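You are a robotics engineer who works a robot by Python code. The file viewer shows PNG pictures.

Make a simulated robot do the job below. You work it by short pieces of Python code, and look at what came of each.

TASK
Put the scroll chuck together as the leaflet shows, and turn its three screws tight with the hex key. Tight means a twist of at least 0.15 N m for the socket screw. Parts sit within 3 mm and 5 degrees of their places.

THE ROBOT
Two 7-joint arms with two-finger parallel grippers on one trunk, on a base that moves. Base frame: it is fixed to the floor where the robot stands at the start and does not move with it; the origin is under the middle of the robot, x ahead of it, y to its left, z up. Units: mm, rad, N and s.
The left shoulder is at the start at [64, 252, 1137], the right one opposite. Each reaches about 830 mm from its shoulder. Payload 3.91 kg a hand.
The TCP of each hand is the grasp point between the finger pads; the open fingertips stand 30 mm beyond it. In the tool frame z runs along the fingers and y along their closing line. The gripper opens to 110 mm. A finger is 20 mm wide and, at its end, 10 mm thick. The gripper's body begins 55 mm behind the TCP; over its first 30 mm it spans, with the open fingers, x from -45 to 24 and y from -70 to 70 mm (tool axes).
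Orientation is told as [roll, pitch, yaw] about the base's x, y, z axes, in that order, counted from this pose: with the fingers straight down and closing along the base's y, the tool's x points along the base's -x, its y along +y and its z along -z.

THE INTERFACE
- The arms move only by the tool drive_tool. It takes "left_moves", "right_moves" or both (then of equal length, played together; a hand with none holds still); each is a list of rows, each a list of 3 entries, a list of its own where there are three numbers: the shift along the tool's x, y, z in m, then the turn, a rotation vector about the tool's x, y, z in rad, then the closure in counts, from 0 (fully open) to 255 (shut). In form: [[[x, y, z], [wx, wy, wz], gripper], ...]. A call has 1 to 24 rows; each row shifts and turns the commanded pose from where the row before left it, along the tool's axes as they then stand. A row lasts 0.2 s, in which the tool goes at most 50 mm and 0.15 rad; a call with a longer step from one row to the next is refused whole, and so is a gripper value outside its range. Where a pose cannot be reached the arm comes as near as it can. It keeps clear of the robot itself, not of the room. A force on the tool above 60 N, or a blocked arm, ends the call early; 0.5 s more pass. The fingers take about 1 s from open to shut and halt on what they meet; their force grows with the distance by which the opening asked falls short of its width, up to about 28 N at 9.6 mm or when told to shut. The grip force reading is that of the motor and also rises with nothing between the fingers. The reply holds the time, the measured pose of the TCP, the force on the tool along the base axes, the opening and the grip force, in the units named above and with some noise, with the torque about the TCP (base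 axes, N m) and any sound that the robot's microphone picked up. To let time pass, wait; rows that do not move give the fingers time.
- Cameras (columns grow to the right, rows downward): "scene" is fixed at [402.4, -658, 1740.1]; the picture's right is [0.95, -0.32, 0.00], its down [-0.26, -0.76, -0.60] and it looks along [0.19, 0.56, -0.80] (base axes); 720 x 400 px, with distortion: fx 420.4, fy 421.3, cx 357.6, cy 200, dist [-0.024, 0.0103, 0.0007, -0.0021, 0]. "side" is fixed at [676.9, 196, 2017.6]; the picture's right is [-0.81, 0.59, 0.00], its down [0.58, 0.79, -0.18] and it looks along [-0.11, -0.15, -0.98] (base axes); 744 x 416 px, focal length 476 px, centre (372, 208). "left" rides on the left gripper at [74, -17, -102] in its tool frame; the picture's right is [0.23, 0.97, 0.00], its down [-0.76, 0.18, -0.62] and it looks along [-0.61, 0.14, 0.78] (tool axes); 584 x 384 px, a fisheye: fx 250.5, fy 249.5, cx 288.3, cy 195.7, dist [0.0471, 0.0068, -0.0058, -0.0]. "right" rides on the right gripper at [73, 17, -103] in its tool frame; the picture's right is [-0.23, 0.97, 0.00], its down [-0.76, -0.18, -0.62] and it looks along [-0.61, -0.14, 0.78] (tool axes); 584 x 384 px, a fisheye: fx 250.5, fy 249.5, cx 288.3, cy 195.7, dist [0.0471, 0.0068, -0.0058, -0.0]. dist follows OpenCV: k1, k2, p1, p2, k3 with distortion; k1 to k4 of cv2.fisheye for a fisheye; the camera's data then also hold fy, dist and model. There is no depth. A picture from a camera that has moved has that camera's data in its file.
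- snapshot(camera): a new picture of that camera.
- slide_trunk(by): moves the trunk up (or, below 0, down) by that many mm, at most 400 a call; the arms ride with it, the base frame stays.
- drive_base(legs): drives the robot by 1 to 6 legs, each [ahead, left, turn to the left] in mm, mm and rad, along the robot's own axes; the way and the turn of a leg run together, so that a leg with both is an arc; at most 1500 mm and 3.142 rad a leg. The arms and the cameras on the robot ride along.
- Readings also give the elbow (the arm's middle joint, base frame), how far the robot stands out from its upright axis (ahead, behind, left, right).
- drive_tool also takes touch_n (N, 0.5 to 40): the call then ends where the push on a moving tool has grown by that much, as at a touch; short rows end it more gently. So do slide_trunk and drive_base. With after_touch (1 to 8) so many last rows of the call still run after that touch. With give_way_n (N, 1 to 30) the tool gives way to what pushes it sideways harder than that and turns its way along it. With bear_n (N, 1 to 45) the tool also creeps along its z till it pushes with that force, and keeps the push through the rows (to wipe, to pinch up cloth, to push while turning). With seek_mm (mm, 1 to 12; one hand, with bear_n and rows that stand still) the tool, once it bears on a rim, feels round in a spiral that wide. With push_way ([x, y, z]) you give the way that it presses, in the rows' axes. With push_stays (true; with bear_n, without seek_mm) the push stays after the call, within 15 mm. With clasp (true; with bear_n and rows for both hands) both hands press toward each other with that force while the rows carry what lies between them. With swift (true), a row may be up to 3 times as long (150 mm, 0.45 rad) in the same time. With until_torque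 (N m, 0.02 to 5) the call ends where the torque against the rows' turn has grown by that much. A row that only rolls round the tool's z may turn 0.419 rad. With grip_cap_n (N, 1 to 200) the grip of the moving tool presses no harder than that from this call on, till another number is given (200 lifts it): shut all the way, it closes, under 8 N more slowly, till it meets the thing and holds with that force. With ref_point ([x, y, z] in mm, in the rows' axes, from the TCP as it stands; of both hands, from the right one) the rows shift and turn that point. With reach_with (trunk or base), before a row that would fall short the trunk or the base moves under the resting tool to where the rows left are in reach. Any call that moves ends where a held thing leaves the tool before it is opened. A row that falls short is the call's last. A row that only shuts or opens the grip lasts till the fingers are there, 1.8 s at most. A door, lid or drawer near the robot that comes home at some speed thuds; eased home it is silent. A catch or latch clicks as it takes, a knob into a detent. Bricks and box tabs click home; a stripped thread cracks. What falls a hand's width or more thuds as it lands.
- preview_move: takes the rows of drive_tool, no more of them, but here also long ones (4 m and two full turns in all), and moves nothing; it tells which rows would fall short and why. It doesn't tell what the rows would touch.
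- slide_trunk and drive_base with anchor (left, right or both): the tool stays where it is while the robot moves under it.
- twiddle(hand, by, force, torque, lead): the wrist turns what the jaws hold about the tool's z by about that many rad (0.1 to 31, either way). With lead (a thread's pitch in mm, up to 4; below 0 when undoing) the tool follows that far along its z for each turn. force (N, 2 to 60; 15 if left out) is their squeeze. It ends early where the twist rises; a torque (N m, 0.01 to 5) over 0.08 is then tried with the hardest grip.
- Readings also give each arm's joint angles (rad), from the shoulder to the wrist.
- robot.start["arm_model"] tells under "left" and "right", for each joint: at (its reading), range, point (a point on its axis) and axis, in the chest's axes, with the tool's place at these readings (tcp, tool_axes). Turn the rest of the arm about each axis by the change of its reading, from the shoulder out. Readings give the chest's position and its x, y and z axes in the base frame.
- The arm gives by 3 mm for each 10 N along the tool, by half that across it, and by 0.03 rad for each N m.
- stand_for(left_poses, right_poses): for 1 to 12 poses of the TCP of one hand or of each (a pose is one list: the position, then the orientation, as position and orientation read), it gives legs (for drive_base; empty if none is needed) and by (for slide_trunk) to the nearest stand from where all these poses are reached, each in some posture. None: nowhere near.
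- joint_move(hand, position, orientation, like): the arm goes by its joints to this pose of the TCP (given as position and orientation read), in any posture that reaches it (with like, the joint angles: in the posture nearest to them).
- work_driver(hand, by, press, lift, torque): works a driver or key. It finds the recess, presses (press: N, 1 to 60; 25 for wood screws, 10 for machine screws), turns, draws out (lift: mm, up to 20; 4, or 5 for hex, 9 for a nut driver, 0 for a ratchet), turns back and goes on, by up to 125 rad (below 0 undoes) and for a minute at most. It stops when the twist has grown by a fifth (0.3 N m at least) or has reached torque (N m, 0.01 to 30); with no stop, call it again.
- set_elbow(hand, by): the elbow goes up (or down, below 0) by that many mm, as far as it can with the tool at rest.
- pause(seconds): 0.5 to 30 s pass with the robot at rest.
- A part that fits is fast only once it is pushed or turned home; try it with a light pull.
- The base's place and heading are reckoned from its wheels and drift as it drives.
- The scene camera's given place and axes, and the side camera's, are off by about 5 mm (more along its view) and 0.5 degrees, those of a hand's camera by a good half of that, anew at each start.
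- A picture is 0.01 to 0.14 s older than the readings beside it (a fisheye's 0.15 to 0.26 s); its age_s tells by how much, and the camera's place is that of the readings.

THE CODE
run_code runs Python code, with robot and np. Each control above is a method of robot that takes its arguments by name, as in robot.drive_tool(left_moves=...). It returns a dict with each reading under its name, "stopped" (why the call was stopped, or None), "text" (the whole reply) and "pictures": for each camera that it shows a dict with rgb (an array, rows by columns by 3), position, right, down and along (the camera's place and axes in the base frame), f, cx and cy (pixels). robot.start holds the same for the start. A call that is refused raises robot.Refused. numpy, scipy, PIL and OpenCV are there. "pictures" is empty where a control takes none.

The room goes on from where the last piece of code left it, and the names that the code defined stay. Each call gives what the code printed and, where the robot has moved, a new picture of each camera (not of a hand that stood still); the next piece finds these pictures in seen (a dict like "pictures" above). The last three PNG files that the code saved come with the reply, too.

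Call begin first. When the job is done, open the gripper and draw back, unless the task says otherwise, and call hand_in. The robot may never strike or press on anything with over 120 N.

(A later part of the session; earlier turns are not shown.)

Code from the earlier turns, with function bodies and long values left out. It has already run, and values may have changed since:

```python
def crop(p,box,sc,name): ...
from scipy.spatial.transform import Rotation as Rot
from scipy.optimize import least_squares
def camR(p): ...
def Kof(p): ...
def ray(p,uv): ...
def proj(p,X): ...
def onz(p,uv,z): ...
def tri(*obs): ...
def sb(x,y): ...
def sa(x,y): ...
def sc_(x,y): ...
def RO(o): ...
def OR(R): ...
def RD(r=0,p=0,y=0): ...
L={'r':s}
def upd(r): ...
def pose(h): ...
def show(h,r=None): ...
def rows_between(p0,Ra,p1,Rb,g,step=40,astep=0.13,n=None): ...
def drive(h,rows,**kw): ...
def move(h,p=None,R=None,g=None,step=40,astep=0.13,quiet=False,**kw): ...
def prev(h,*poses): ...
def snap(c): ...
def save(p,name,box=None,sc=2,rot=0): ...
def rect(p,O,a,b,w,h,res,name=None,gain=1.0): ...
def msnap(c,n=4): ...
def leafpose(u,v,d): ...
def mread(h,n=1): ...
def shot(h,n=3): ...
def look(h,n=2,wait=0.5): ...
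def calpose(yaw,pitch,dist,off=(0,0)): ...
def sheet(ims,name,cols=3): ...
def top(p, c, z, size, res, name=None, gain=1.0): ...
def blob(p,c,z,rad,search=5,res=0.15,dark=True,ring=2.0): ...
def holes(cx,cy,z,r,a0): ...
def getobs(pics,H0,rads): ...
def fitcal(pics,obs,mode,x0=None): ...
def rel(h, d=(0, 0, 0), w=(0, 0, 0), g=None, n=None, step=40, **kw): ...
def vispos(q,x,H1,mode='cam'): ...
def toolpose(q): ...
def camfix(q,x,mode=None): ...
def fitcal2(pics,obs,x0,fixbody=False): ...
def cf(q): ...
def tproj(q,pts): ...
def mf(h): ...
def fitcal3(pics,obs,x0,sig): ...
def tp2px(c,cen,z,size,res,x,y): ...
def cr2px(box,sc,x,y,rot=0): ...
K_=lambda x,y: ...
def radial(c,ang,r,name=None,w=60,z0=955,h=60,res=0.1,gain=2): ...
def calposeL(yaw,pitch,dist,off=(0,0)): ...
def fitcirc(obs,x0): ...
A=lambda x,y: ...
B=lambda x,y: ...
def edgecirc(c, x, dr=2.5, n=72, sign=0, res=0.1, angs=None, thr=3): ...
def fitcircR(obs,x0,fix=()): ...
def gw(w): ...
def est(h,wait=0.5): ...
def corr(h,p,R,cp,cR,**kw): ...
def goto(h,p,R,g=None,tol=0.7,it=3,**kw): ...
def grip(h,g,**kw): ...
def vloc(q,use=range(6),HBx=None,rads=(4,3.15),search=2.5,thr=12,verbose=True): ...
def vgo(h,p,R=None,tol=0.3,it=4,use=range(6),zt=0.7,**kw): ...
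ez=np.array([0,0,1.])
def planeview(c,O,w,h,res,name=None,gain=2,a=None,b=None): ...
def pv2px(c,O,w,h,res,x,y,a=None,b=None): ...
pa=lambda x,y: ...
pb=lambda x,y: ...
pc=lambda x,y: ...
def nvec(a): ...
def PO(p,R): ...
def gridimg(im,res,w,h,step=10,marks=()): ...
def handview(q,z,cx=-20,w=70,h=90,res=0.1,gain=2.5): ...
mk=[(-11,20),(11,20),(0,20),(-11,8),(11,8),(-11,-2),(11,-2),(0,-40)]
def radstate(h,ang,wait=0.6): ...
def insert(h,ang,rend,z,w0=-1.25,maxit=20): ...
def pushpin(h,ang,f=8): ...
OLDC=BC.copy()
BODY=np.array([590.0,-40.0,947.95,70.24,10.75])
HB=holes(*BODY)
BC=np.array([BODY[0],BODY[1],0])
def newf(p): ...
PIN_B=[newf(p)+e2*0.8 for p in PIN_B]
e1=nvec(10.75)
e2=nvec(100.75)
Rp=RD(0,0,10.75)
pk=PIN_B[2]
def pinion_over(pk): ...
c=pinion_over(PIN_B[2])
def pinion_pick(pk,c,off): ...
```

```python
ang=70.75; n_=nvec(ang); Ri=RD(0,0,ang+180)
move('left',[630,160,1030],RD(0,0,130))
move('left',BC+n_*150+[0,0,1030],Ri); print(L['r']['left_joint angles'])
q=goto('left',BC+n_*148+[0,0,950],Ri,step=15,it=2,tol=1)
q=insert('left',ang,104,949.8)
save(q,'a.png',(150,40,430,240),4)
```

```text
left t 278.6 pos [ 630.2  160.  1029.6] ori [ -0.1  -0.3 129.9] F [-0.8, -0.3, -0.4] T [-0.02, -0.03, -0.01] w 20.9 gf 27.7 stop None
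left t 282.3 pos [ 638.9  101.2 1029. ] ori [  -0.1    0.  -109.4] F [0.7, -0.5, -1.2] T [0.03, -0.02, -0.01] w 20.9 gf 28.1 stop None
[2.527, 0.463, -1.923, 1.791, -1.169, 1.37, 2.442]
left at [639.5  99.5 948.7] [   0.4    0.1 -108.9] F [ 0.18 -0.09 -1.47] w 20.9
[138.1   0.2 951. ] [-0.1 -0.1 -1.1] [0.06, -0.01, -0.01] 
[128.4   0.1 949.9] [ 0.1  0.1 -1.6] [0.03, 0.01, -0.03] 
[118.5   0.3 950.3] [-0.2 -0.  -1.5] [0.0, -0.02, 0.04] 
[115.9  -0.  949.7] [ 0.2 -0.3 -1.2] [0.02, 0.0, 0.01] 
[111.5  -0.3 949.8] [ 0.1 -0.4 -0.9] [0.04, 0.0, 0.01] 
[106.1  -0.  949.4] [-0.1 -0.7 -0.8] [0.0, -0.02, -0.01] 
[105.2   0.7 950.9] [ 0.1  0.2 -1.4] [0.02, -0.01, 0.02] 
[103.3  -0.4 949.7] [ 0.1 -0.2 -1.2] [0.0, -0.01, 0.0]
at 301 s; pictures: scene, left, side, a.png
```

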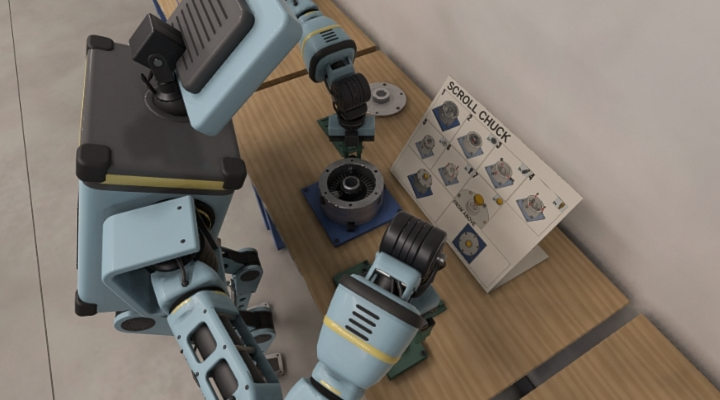

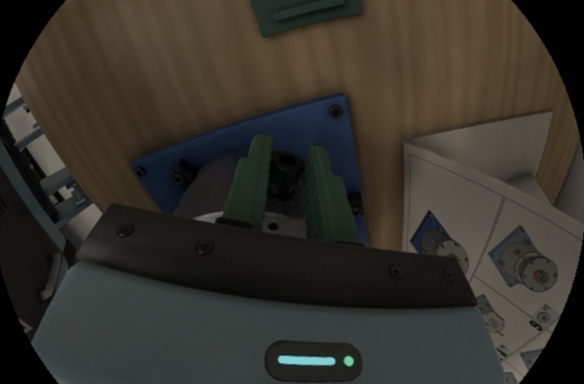

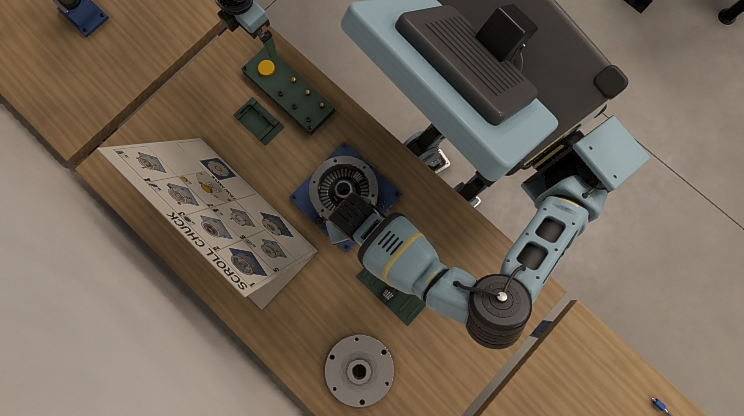

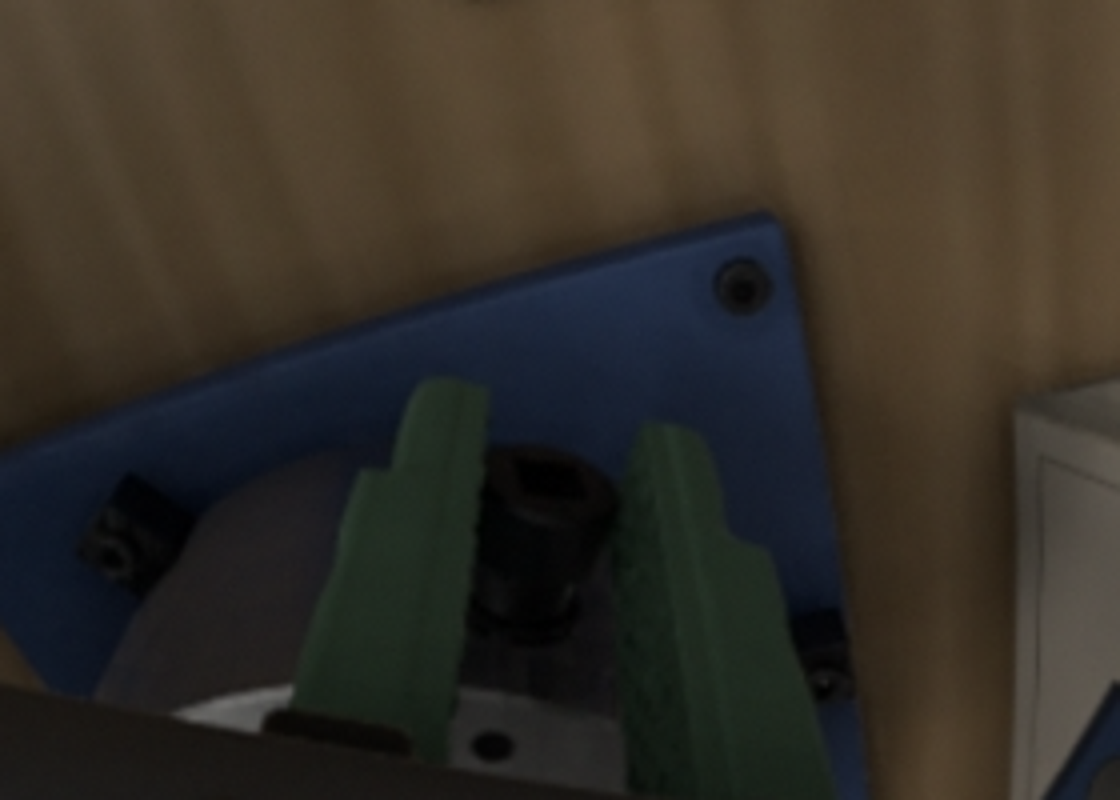

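```python
q=insert('left',ang,89.5,949.8,maxit=6)
r=rel('left',-n_*3,n=6,touch_n=4); q,x,F=radstate('left',ang); print(x,F,r['stopped'])
grip('left',gw(32))
rel('left',n_*10,n=3); rel('left',(0,0,55),n=4)
def inspect(h,ang,name,r0=10,z=1010):
    move(h,BC+nvec(ang)*r0+[0,0,z],RD(0,0,ang+180),g=0,quiet=True)
    q=look(h,4); c=vloc(q)
    im=planeview(c,BC+nvec(ang)*55+[0,0,925],70,90,0.1,None,2.5,a=nvec(ang+90),b=nvec(ang))
    gridimg(im,0.1,70,90,marks=[(0,87-55),(-11,87-55),(11,87-55),(0,27-55)]).save(name); return c
c=inspect('left',ang,'a.png')
```

```text
[ 99.5  -0.4 949.7] [ 0.6  0.5 -0.1] [0.02, -0.01, 0.02] 
[ 96.3  -0.2 949.2] [ 0.3 -0.5  0. ] [0.03, -0.04, 0.0] 
[ 91.4   0.5 950.8] [ 0.3 -1.6 -1.3] [-0.01, -0.04, 0.04] 
[ 89.7   0.1 951.3] [ 0.9 -0.3 -1.9] [0.03, -0.04, -0.01] 
[ 89.699   0.095 951.101] [ 2.022  0.791 -1.44 ] stopped in row 4 (left hand): the force on the tool changed by as much as was asked; the commanded pose now lies on the row's line, as far along as the tool got
left t 310.7 pos [619.4  43.  950. ] ori [   0.4    0.2 -108.9] F [0.4, 0.5, -0.4] T [0.01, 0.0, -0.02] w 32.2 gf 0.1 stop None
  vloc [ 592.41  -31.03 1010.7 ] d [-0.38 -0.45  0.63] holes [(0, 45), (1, 46), (2, 49), (3, 30), (4, 40), (5, 37)] res 0.16 ori [  -0.15   -0.19 -109.44]
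at 315 s; pictures: scene, left, side, a.png
```

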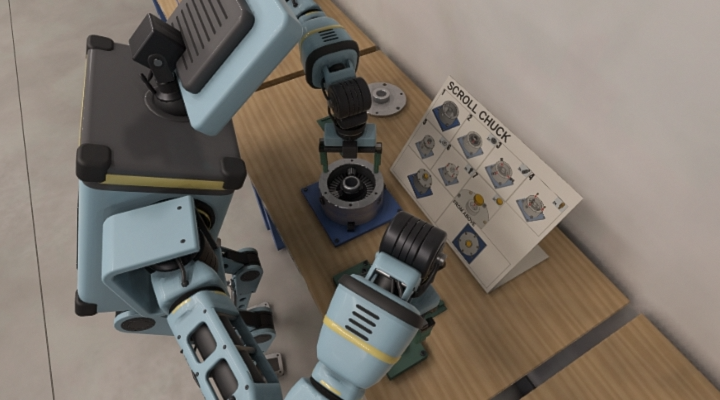

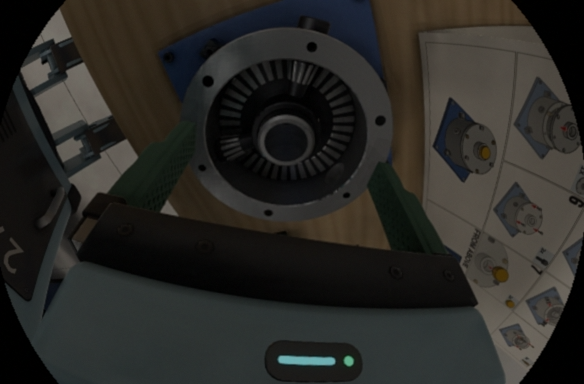

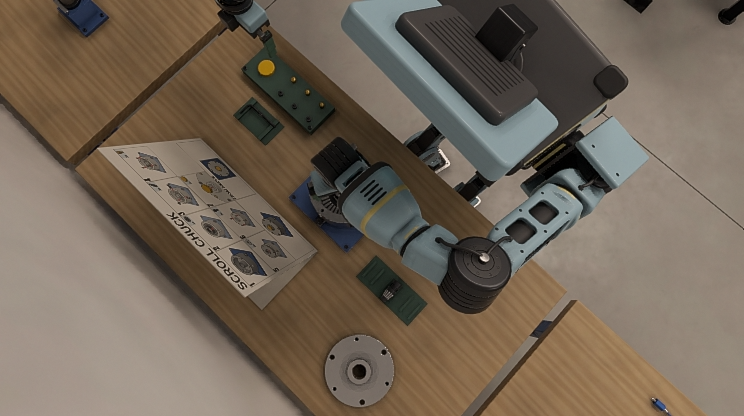

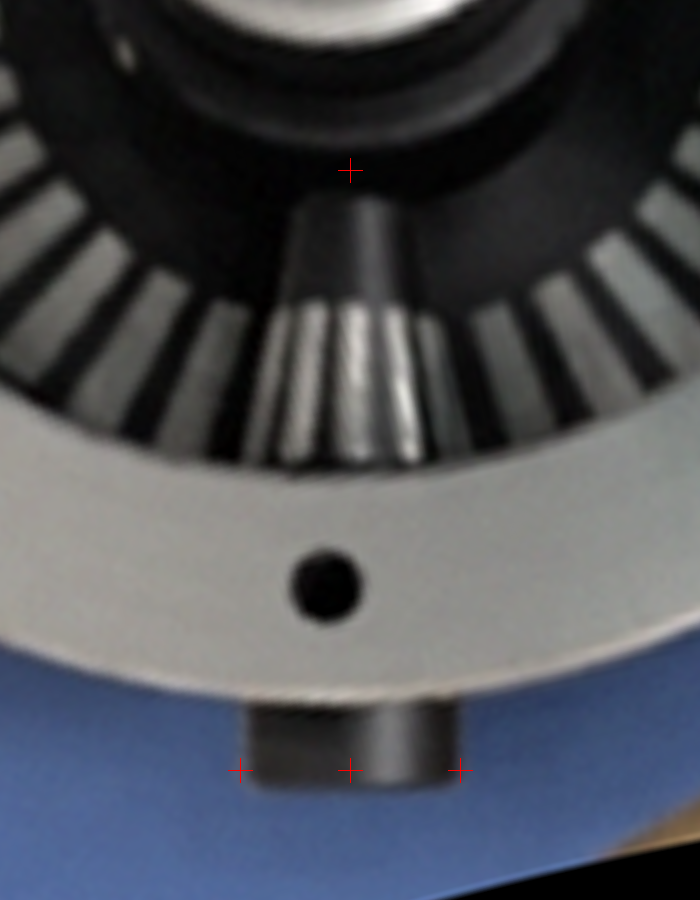

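```python
def nudge(h,ang,f=3.5,rmin=95.5):
    n=nvec(ang); t=nvec(ang+90); Ri=RD(0,0,ang+180)
    move(h,BC+n*108+[0,0,1005],Ri,g=255,quiet=True); drive(h,[[[0,0,0],[0,0,0],255]])
    move(h,BC+n*106+[0,0,947],Ri,step=15,quiet=True)
    q,x,F=radstate(h,ang); rel(h,-t*x[1]+ez*(947-x[2])-n*(x[0]-102),n=2)
    q,x,F=radstate(h,ang); print(x,F)
    r=rel(h,-n*(x[0]-rmin+0.5),n=20,touch_n=f); q,x,F=radstate(h,ang); print(x,F,r['stopped'])
    rel(h,n*10,n=3); rel(h,(0,0,55),n=4)
nudge('left',ang)
c=inspect('left',ang,'a.png')
```

```text
[101.231  -1.103 946.072] [-0.039 -0.13  -0.19 ]
[ 97.015  -0.451 946.28 ] [0.716 0.377 0.08 ] stopped in row 19 (left hand): the force on the tool changed by as much as was asked; the commanded pose now lies on the row's line, as far along as the tool got
  vloc [ 593.04  -30.28 1009.18] d [-0.29 -1.05  0.14] holes [(0, 43), (1, 45), (2, 46), (3, 30), (4, 38), (5, 34)] res 0.19 ori [  -0.18   -0.21 -108.95]
at 328 s; pictures: scene, side, a.png
```

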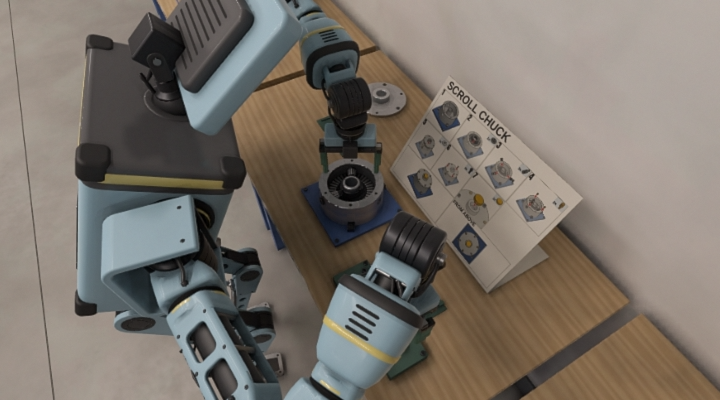

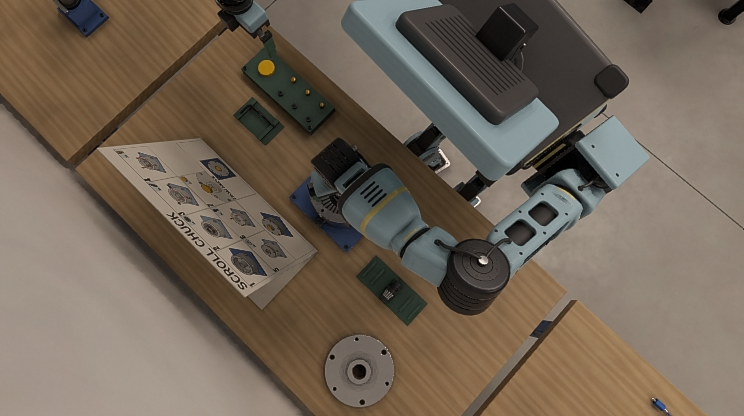

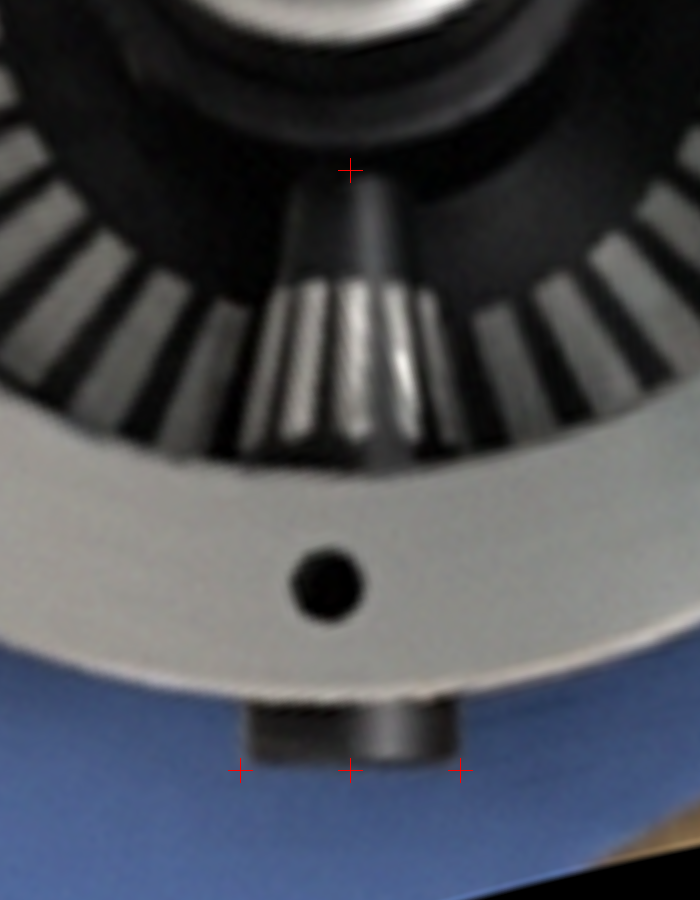

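```python
move('left',[620,80,1030],RD(0,0,130),g=gw(31))
c=pinion_over(PIN_B[1])
```

```text
left t 331.7 pos [ 621.1   78.8 1030. ] ori [ -0.1   0.2 129.9] F [-0.1, 0.3, -1.2] T [0.02, -0.02, -0.01] w 31.0 gf 0.1 stop None
[612.732 205.557 922.499] [ 1.639 -2.437 47.499] [-0.196 -0.083 10.645]
at 337 s; pictures: scene, left, side, a.png
```

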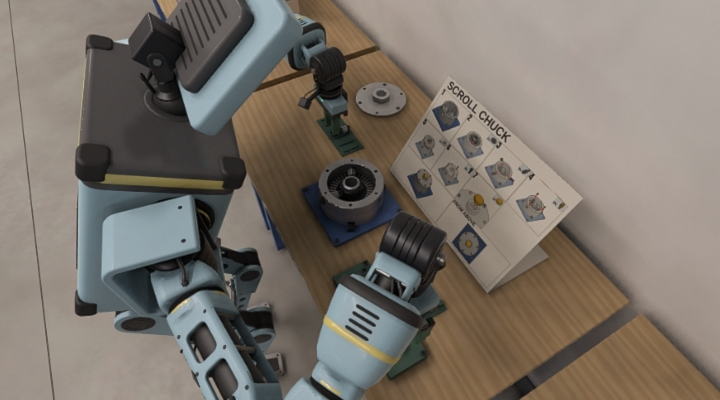

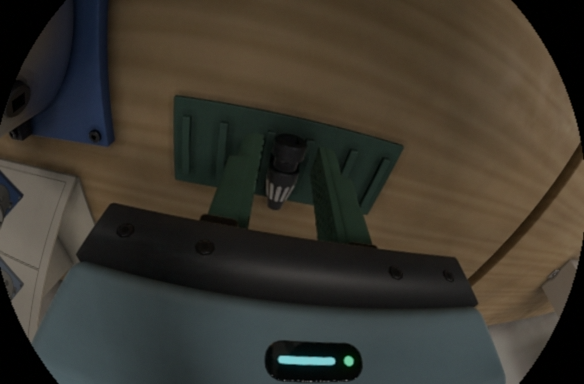

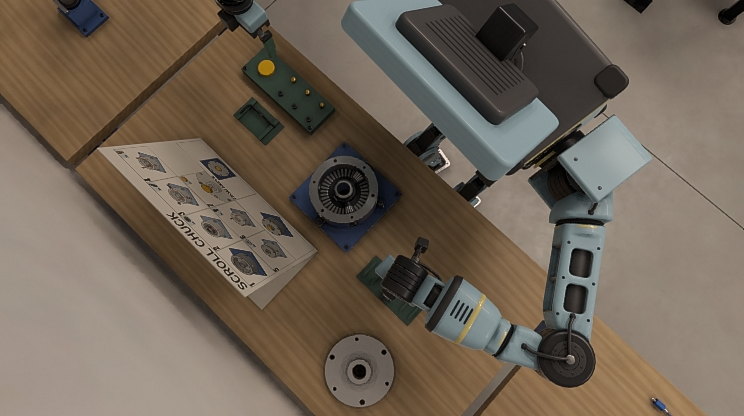

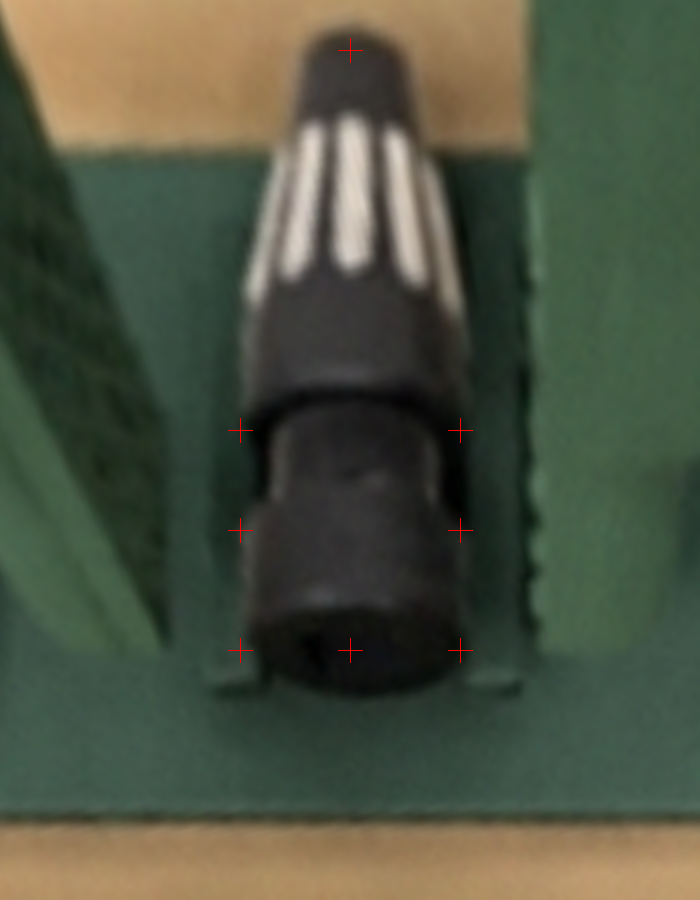

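```python
pinion_pick(PIN_B[1],c,e1*(0.2)+e2*(-0.4))
move('left',[600,200,1060],Rp)
r=upd(robot.drive_base(legs=[[0,0,-0.22]])); print(r['text'])
Ri=RD(0,0,130.75)
prev('left',([620,-20,1040],RD(0,0,70)),(BC+nvec(310.75)*148+[0,0,1030],Ri),(BC+nvec(310.75)*148+[0,0,950],Ri),(BC+nvec(310.75)*88+[0,0,950],Ri))
```

```text
[  1.26   -1.571 -28.631]
[610.62  207.208 898.872] [-0.744 -0.43  23.872] stopped in row 10 (left hand): the force on the tool changed by as much as was asked; the commanded pose now lies on the row's line, as far along as the tool got
left t 343.4 pos [610.5 207.7 900.1] ori [-0.1 -0.1 10.7] F [0.1, -0.5, -0.3] T [0.03, -0.01, -0.02] w 21.0 gf 27.9 stop None
[610.38  206.97  899.816] [-0.08 -1.06  0.13]
left t 347.0 pos [ 609.7  206.6 1026.3] ori [-0.1  0.  10.7] F [0.1, 0.5, -1.9] T [0.0, 0.03, 0.0] w 21.0 gf 27.4 stop None
[-0.05 -0.18 -0.9 ]
left t 347.7 pos [ 601.7  201.9 1059.9] ori [-0.1 -0.1 10.7] F [1.0, 0.2, -2.7] T [0.02, 0.01, 0.02] w 21.0 gf 27.8 stop None
time_s: 349.0
left_position: [634.9, 105.1, 1060.7]
left_orientation: [0.002, -0.004, -0.022]
left_wrist_force: [0.1, -0.3, -0.6]
left_torque: [-0.04, 0.01, 0.01]
left_gripper_width: 21.0
left_grip_force: 28.0
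left_joint angles: [2.297, 0.815, -1.508, 2.005, -1.311, 1.721, -1.742]
left_elbow: [561.2, 403.2, 1200.5]
right_position: [461.6, -490.9, 1080.8]
right_orientation: [-0.004, -0.001, -0.036]
right_wrist_force: [0.6, 0.2, 0.2]
right_torque: [-0.01, -0.01, 0.0]
right_gripper_width: 109.5
right_grip_force: 0.0
right_joint angles: [2.044, 1.367, -1.127, 2.011, 1.768, -1.972, 0.51]
right_elbow: [200.1, -593.9, 1147.4]
trunk travel left (down, up): [-396.0, 118.0]
robot x, y, heading: [163.7, -1.0, -0.215]
stands out: [487.0, 292.0, 539.0, 643.0]
chest position: [209.5, -10.1, 1141.3]
chest axes: [[0.8705, -0.1845, -0.4563], [0.2073, 0.9783, -0.0002], [0.4465, -0.0944, 0.8898]]
every row is in reach
at 349 s; pictures: scene, right, left, side, a.png
```

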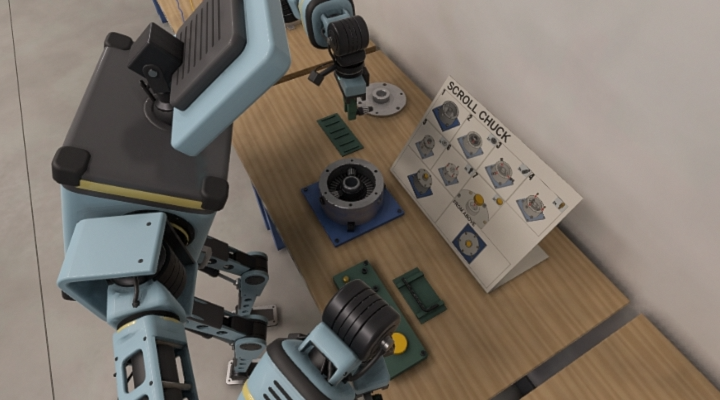

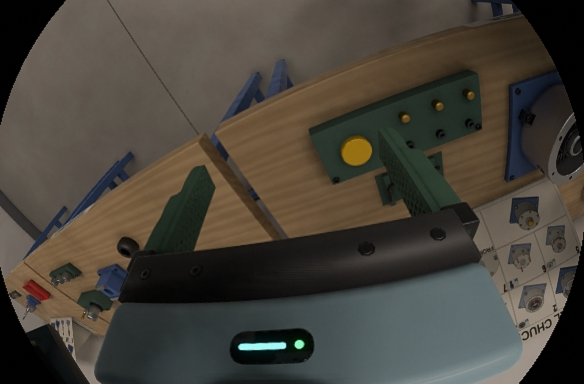

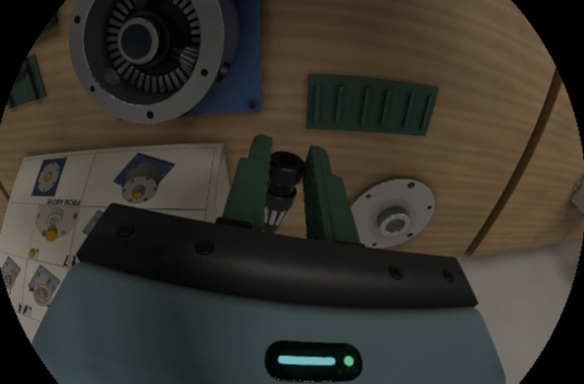

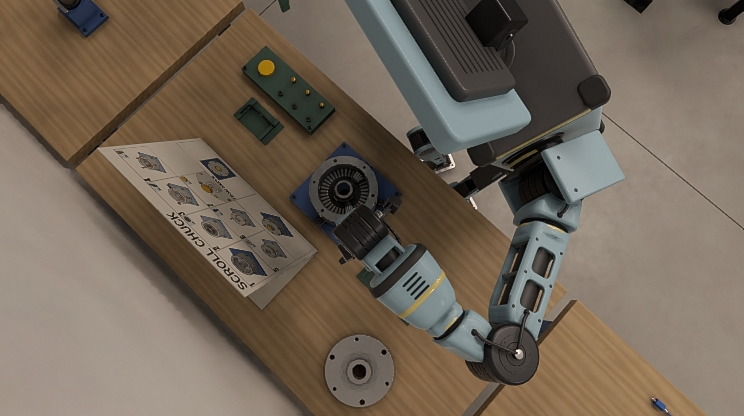

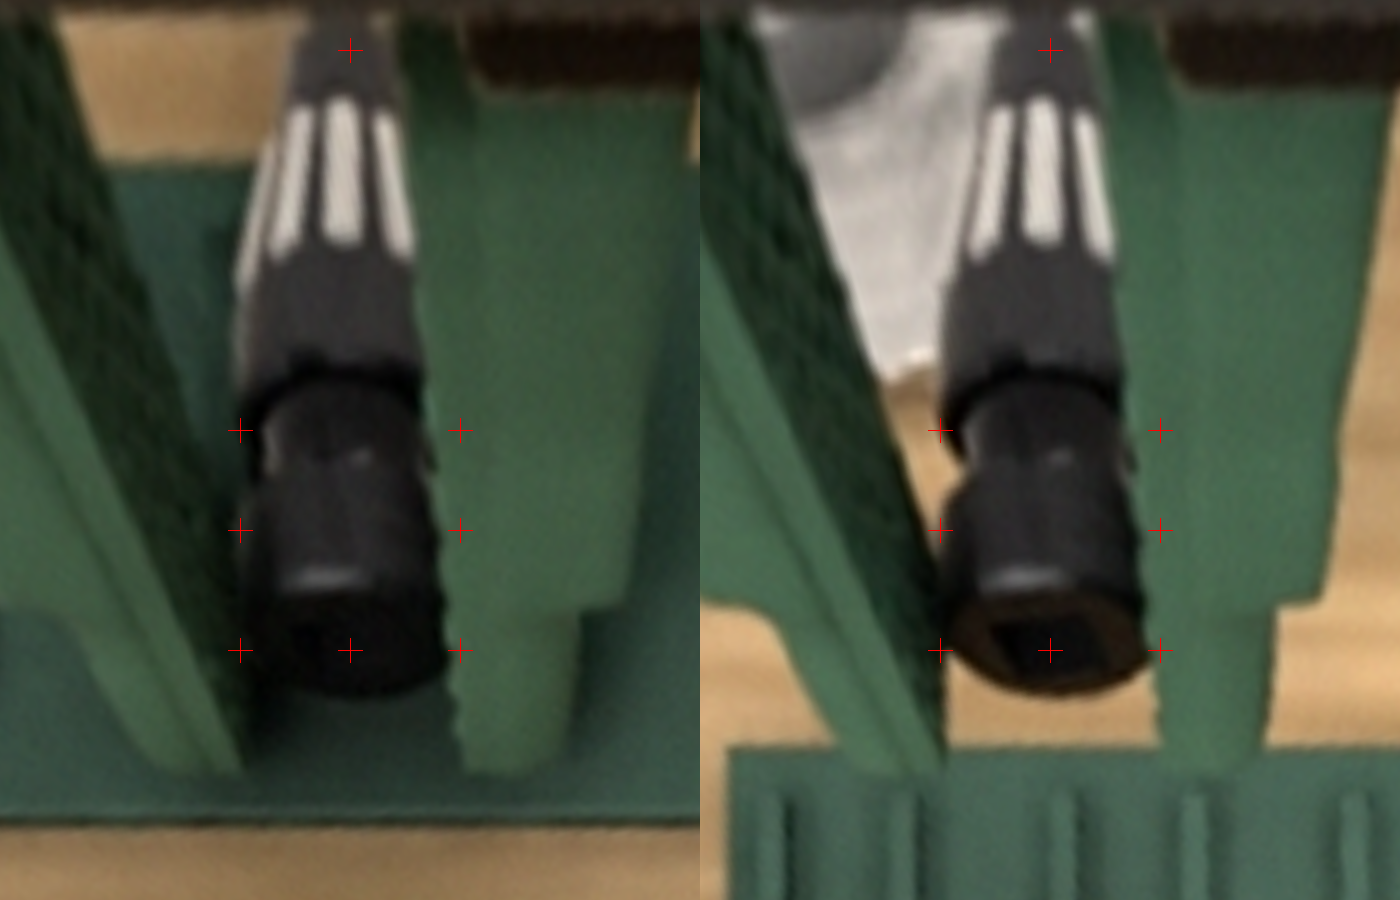

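```python
def reloc(h,poses,search=7,Hh=None,rads=(4,3.15),apply=True):
    global BODY,HB,BC,e1,e2
    Hh=HB if Hh is None else Hh
    pts=[]
    for a,b in poses:
        move(h,a,b,quiet=True); q=look(h); c0=cf(q); got=[]
        for k in range(6):
            uv0=proj(c0,Hh[k])
            if not(10<uv0[1]<200): continue
            X,uv,scr,mn=blob(c0,Hh[k],Hh[k][2],rads[k%2],search=search)
            if scr>18: got.append((k,X))
        d=np.array([X-Hh[k] for k,X in got])[:,:2]; m=np.median(d,0)
        got=[g for g,dd in zip(got,d) if np.linalg.norm(dd-m)<1.2]; pts+=got
        print('  view',m,[g[0] for g in got])
    def f(x): 
        Hn=holes(x[0],x[1],0,BODY[3],x[2]); return np.concatenate([(Hn[k]-X)[:2] for k,X in pts])
    x=least_squares(f,BODY[[0,1,4]]).x; print('body',x)
    if apply:
        BODY=np.array([x[0],x[1],BODY[2],BODY[3],x[2]]); HB=holes(*BODY); BC=np.array([x[0],x[1],0]); e1=nvec(x[2]); e2=nvec(x[2]+90)
    return x
def over(yaw,z,fw=20): return (BC+nvec(yaw)*fw+[0,0,z],RD(0,0,yaw))
reloc('left',[over(10,1060),over(50,1050),over(90,1060),over(130,1050)])
```

```text
view [0.01  1.615] [1, 2, 4, 5]
  view [1.068 1.953] [0, 2, 3, 5]
  view [0.58  1.767] [0, 3, 4, 5]
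  view [0.736 1.755] [0, 1, 3, 4]
body [590.56  -38.253  11.017]
at 357 s; pictures: scene, left, side
```

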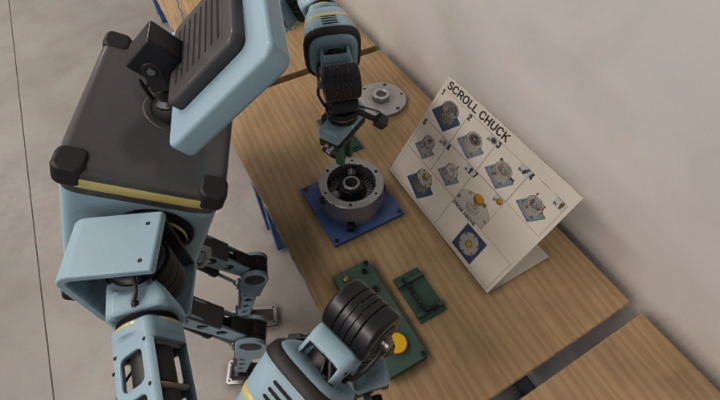

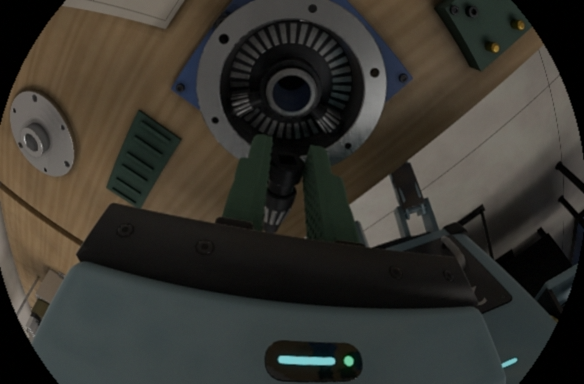

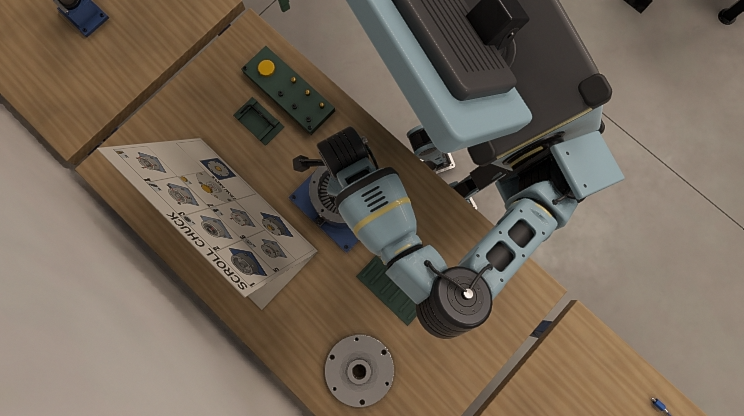

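```python
ang=BODY[4]+300; n_=nvec(ang); Ri=RD(0,0,ang+180)
move('left',BC+n_*149+[0,0,1030],Ri); print(L['r']['left_joint angles'])
q=goto('left',BC+n_*148+[0,0,950],Ri,step=15,it=2,tol=1)
q=insert('left',ang,104,949.6)
save(q,'a.png',(150,40,430,240),4)
```

```text
left t 358.5 pos [ 686.9 -151.1 1028.8] ori [  0.1  -0.2 130.9] F [0.1, 0.3, -1.5] T [-0.03, 0.0, 0.0] w 21.0 gf 27.8 stop None
[2.34, 0.009, -1.758, 1.168, -1.227, 1.527, 0.475]
left at [ 687.1 -150.1  949.9] [  0.1  -0.  130.8] F [-0.01  0.07 -1.11] w 21.0
[137.9  -1.2 948.6] [-0.   0.1 -1.5] [-0.04, -0.02, 0.02] 
[126.3  -0.1 950.9] [-0.3  0.1 -1.3] [-0.03, 0.01, 0.02] 
[123.1   0.6 949.2] [ 0.2 -0.  -1.3] [-0.02, -0.02, 0.01] 
[118.9  -0.3 949.9] [ 0.3  0.2 -0.8] [-0.02, -0.02, -0.02] 
[115.7   0.3 949.8] [ 0.3  0.1 -1.3] [-0.04, -0.02, -0.03] 
[111.6  -0.  950. ] [ 0.1  0.2 -1.1] [-0.05, -0.02, 0.01] 
[107.6   0.1 949.8] [-0.3 -0.2 -1.3] [-0.05, 0.01, -0.01] 
[103.1  -0.4 950.3] [ 0.2  0.  -1. ] [-0.01, -0.02, 0.0]
at 378 s; pictures: scene, left, side, a.png
```

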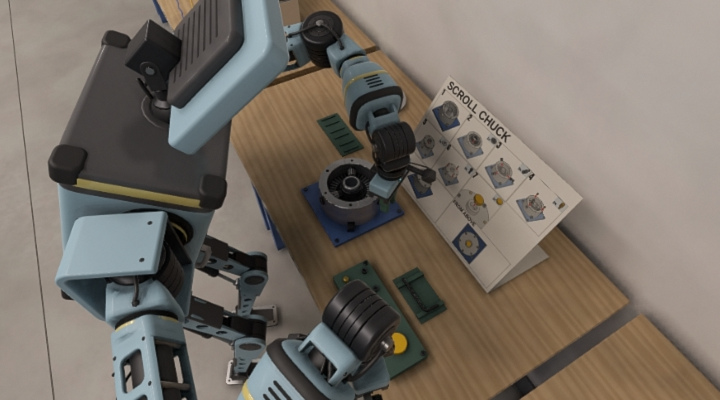

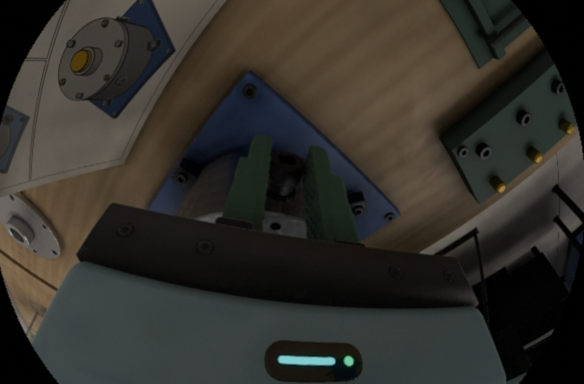

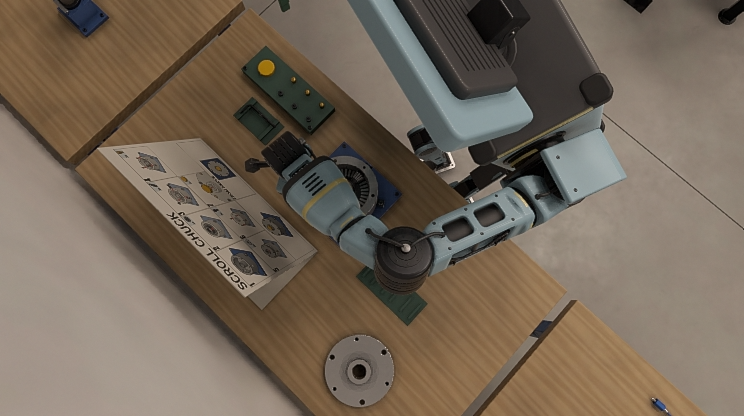

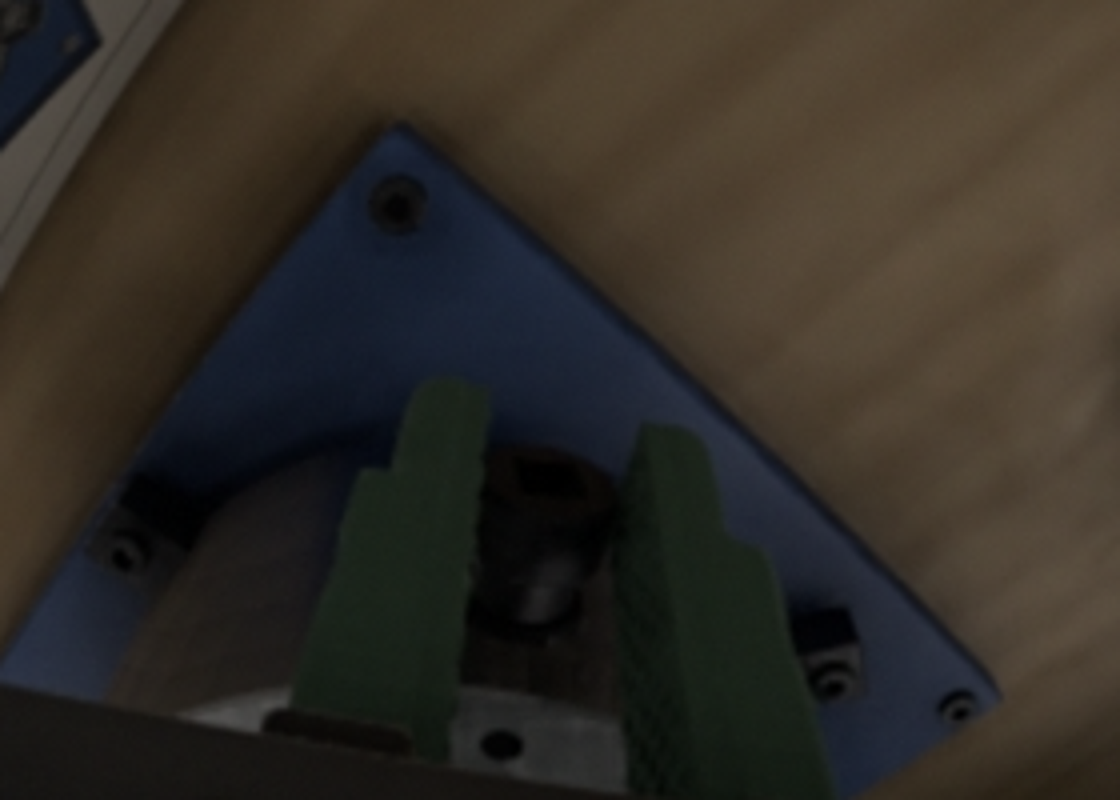

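```python
q=insert('left',ang,89.5,949.8,maxit=6)
r=rel('left',-n_*3,n=6,touch_n=4); q,x,F=radstate('left',ang); print(x,F,r['stopped'])
grip('left',gw(32))
rel('left',n_*18,n=3); rel('left',(0,0,55),n=4)
c=inspect('left',ang,'a.png')
nudge('left',ang,f=4.5,rmin=95.8)
c=inspect('left',ang,'b.png')
c=inspect('left',BODY[4]+180,'c.png')
```

```text
[ 99.1   0.4 949.6] [-0.2  0.  -1. ] [-0.01, -0.05, -0.02] 
[ 94.7  -0.7 949. ] [ 0.2  0.  -0.7] [-0.04, 0.01, -0.02] 
[ 91.7  -0.2 950.3] [ 0.6  1.  -2.6] [-0.07, -0.05, -0.01] 
[ 89.6  -0.5 949.8] [ 0.1 -0.1 -0.7] [-0.02, -0.02, 0.02] 
[ 89.026  -0.644 949.795] [ 0.216  0.263 -0.98 ] stopped in row 3 (left hand): the force on the tool changed by as much as was asked; the commanded pose now lies on the row's line, as far along as the tool got
left t 387.8 pos [ 646.9 -106.2  949.6] ori [  0.2  -0.1 130.8] F [-0.2, -0.3, -0.4] T [-0.03, -0.02, -0.02] w 32.2 gf 0.1 stop None
  vloc [ 596.64  -46.85 1009.32] d [ 0.54  0.58 -0.46] holes [(0, 49), (1, 58), (2, 41), (3, 28), (4, 94), (5, 49)] res 0.15 ori [ -0.28  -0.39 131.41]
[101.78   -1.396 947.249] [ 0.105  0.227 -0.24 ]
[ 96.242   0.173 946.524] [-0.271 -0.48  -0.01 ] None
  vloc [ 598.99  -47.18 1010.93] d [-0.15  0.2  -0.41] holes [(0, 51), (1, 59), (2, 41), (3, 25), (4, 99), (5, 52)] res 0.13 ori [  0.07  -0.17 130.95]
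  vloc [ 577.93  -40.25 1008.2 ] d [-0.44  0.17  0.23] holes [(0, 48), (1, 46), (2, 41), (3, 31), (4, 40), (5, 46)] res 0.33 ori [-0.1  -0.24 11.15]
at 409 s; pictures: scene, left, side, a.png, b.png, c.png
```

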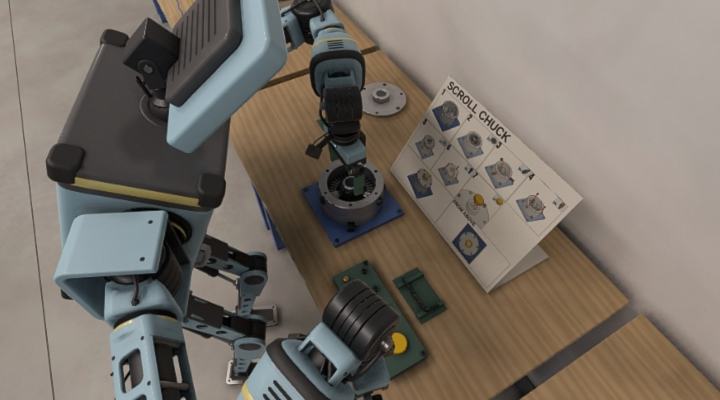

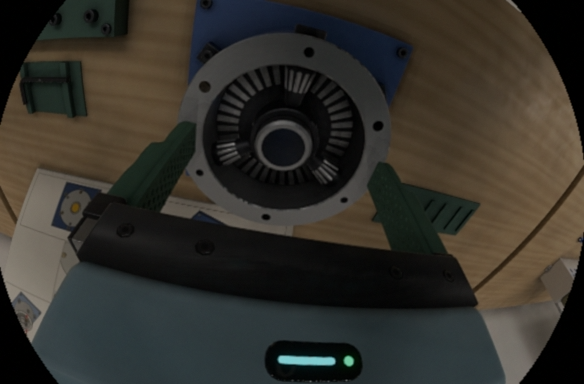

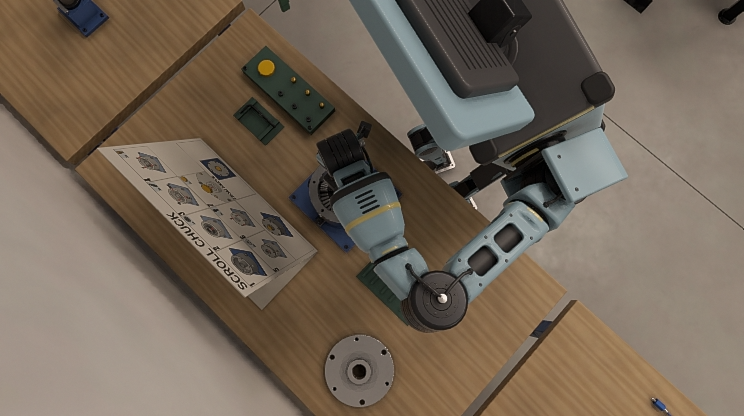

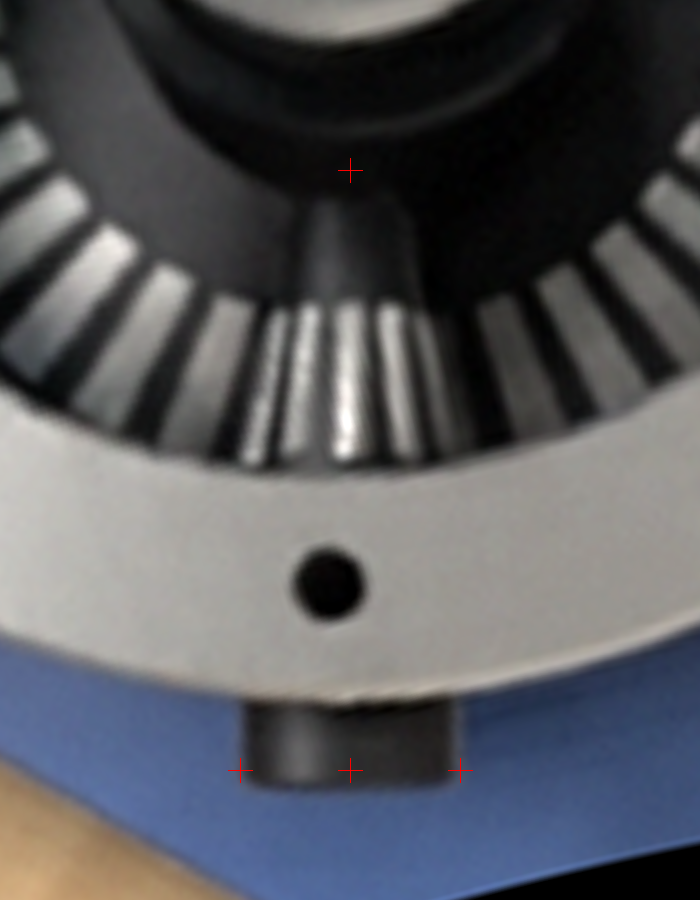

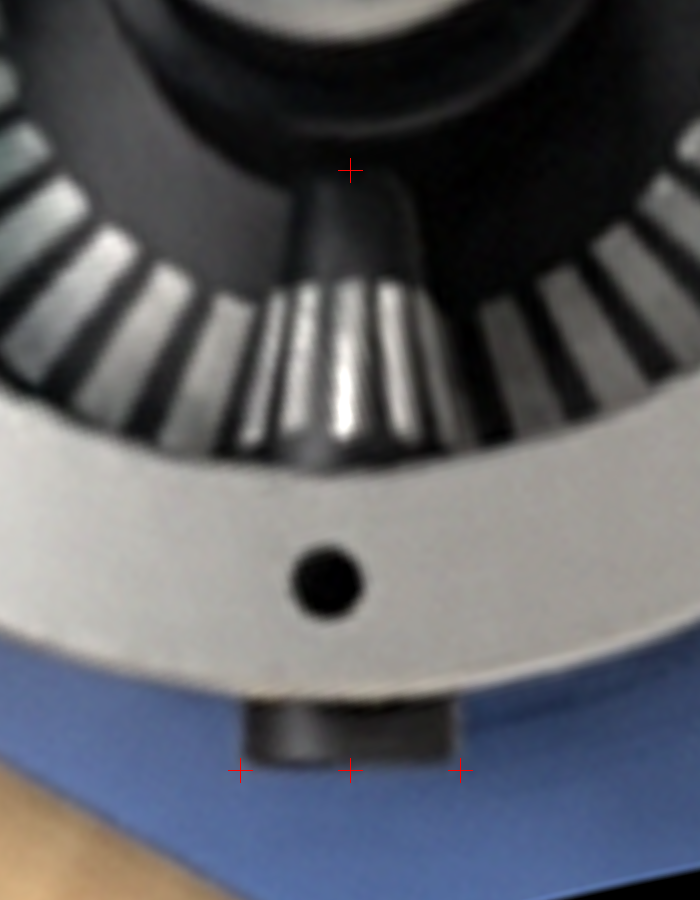

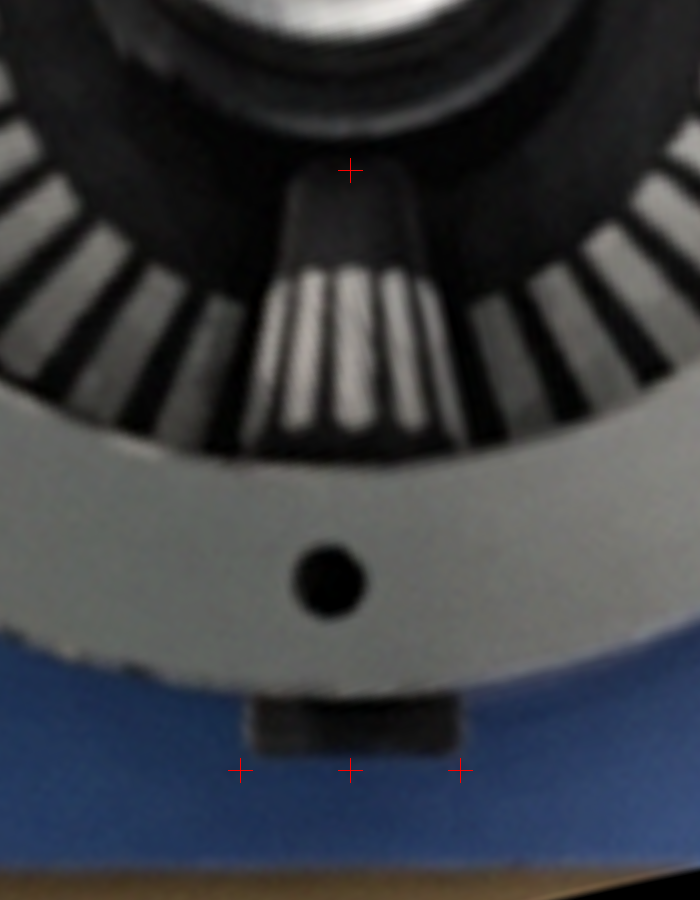

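```python
move('left',[600,220,1060],RD(0,0,0))
r=upd(robot.drive_base(legs=[[0,0,0.25]])); print(r['robot x, y, heading'],r['stopped']); show('left'); show('right')
move('right',[590,-200,1060],RD(0,0,10))
reloc('right',[over(10,1040,10),over(60,1040,10),over(100,1040,10),over(40,1060,10),over(-20,1040,10)],search=9)
```

```text
left t 411.4 pos [ 598.1  222.6 1061.6] ori [0.2 0.  0. ] F [-0.5, 0.6, 0.1] T [0.05, 0.02, 0.01] w 110.2 gf 0.0 stop None
[162.2, -0.8, 0.032] None
left t 412.8 pos [ 531.2  319.4 1059.7] ori [ 0.3  0.  13.9] F [0.5, 0.7, -0.4] T [0.03, -0.01, -0.02] w 110.2 gf 0.0 stop None
right t 412.8 pos [ 572.1 -406.3 1079.7] ori [-0.2  0.1 11.7] F [-0.2, 0.6, 1.1] T [0.04, -0.02, 0.0] w 109.5 gf 0.0 stop None
right t 414.6 pos [ 587.8 -200.  1061.3] ori [-0.1  0.  10.1] F [0.2, -0.1, 0.9] T [-0.02, 0.03, 0.0] w 109.5 gf 0.1 stop None
  view [-0.61  -2.655] [0, 1, 2, 3, 4, 5]
  view [-0.498 -2.542] [0, 1, 2, 3, 4, 5]
  view [-0.888 -2.418] [0, 1, 2, 3, 4, 5]
  view [-1.008 -2.262] [0, 1, 2, 3, 4, 5]
  view [-0.375 -2.456] [0, 1, 2, 3, 4, 5]
body [589.847 -40.756  10.472]
at 427 s; pictures: scene, right, left, side
```

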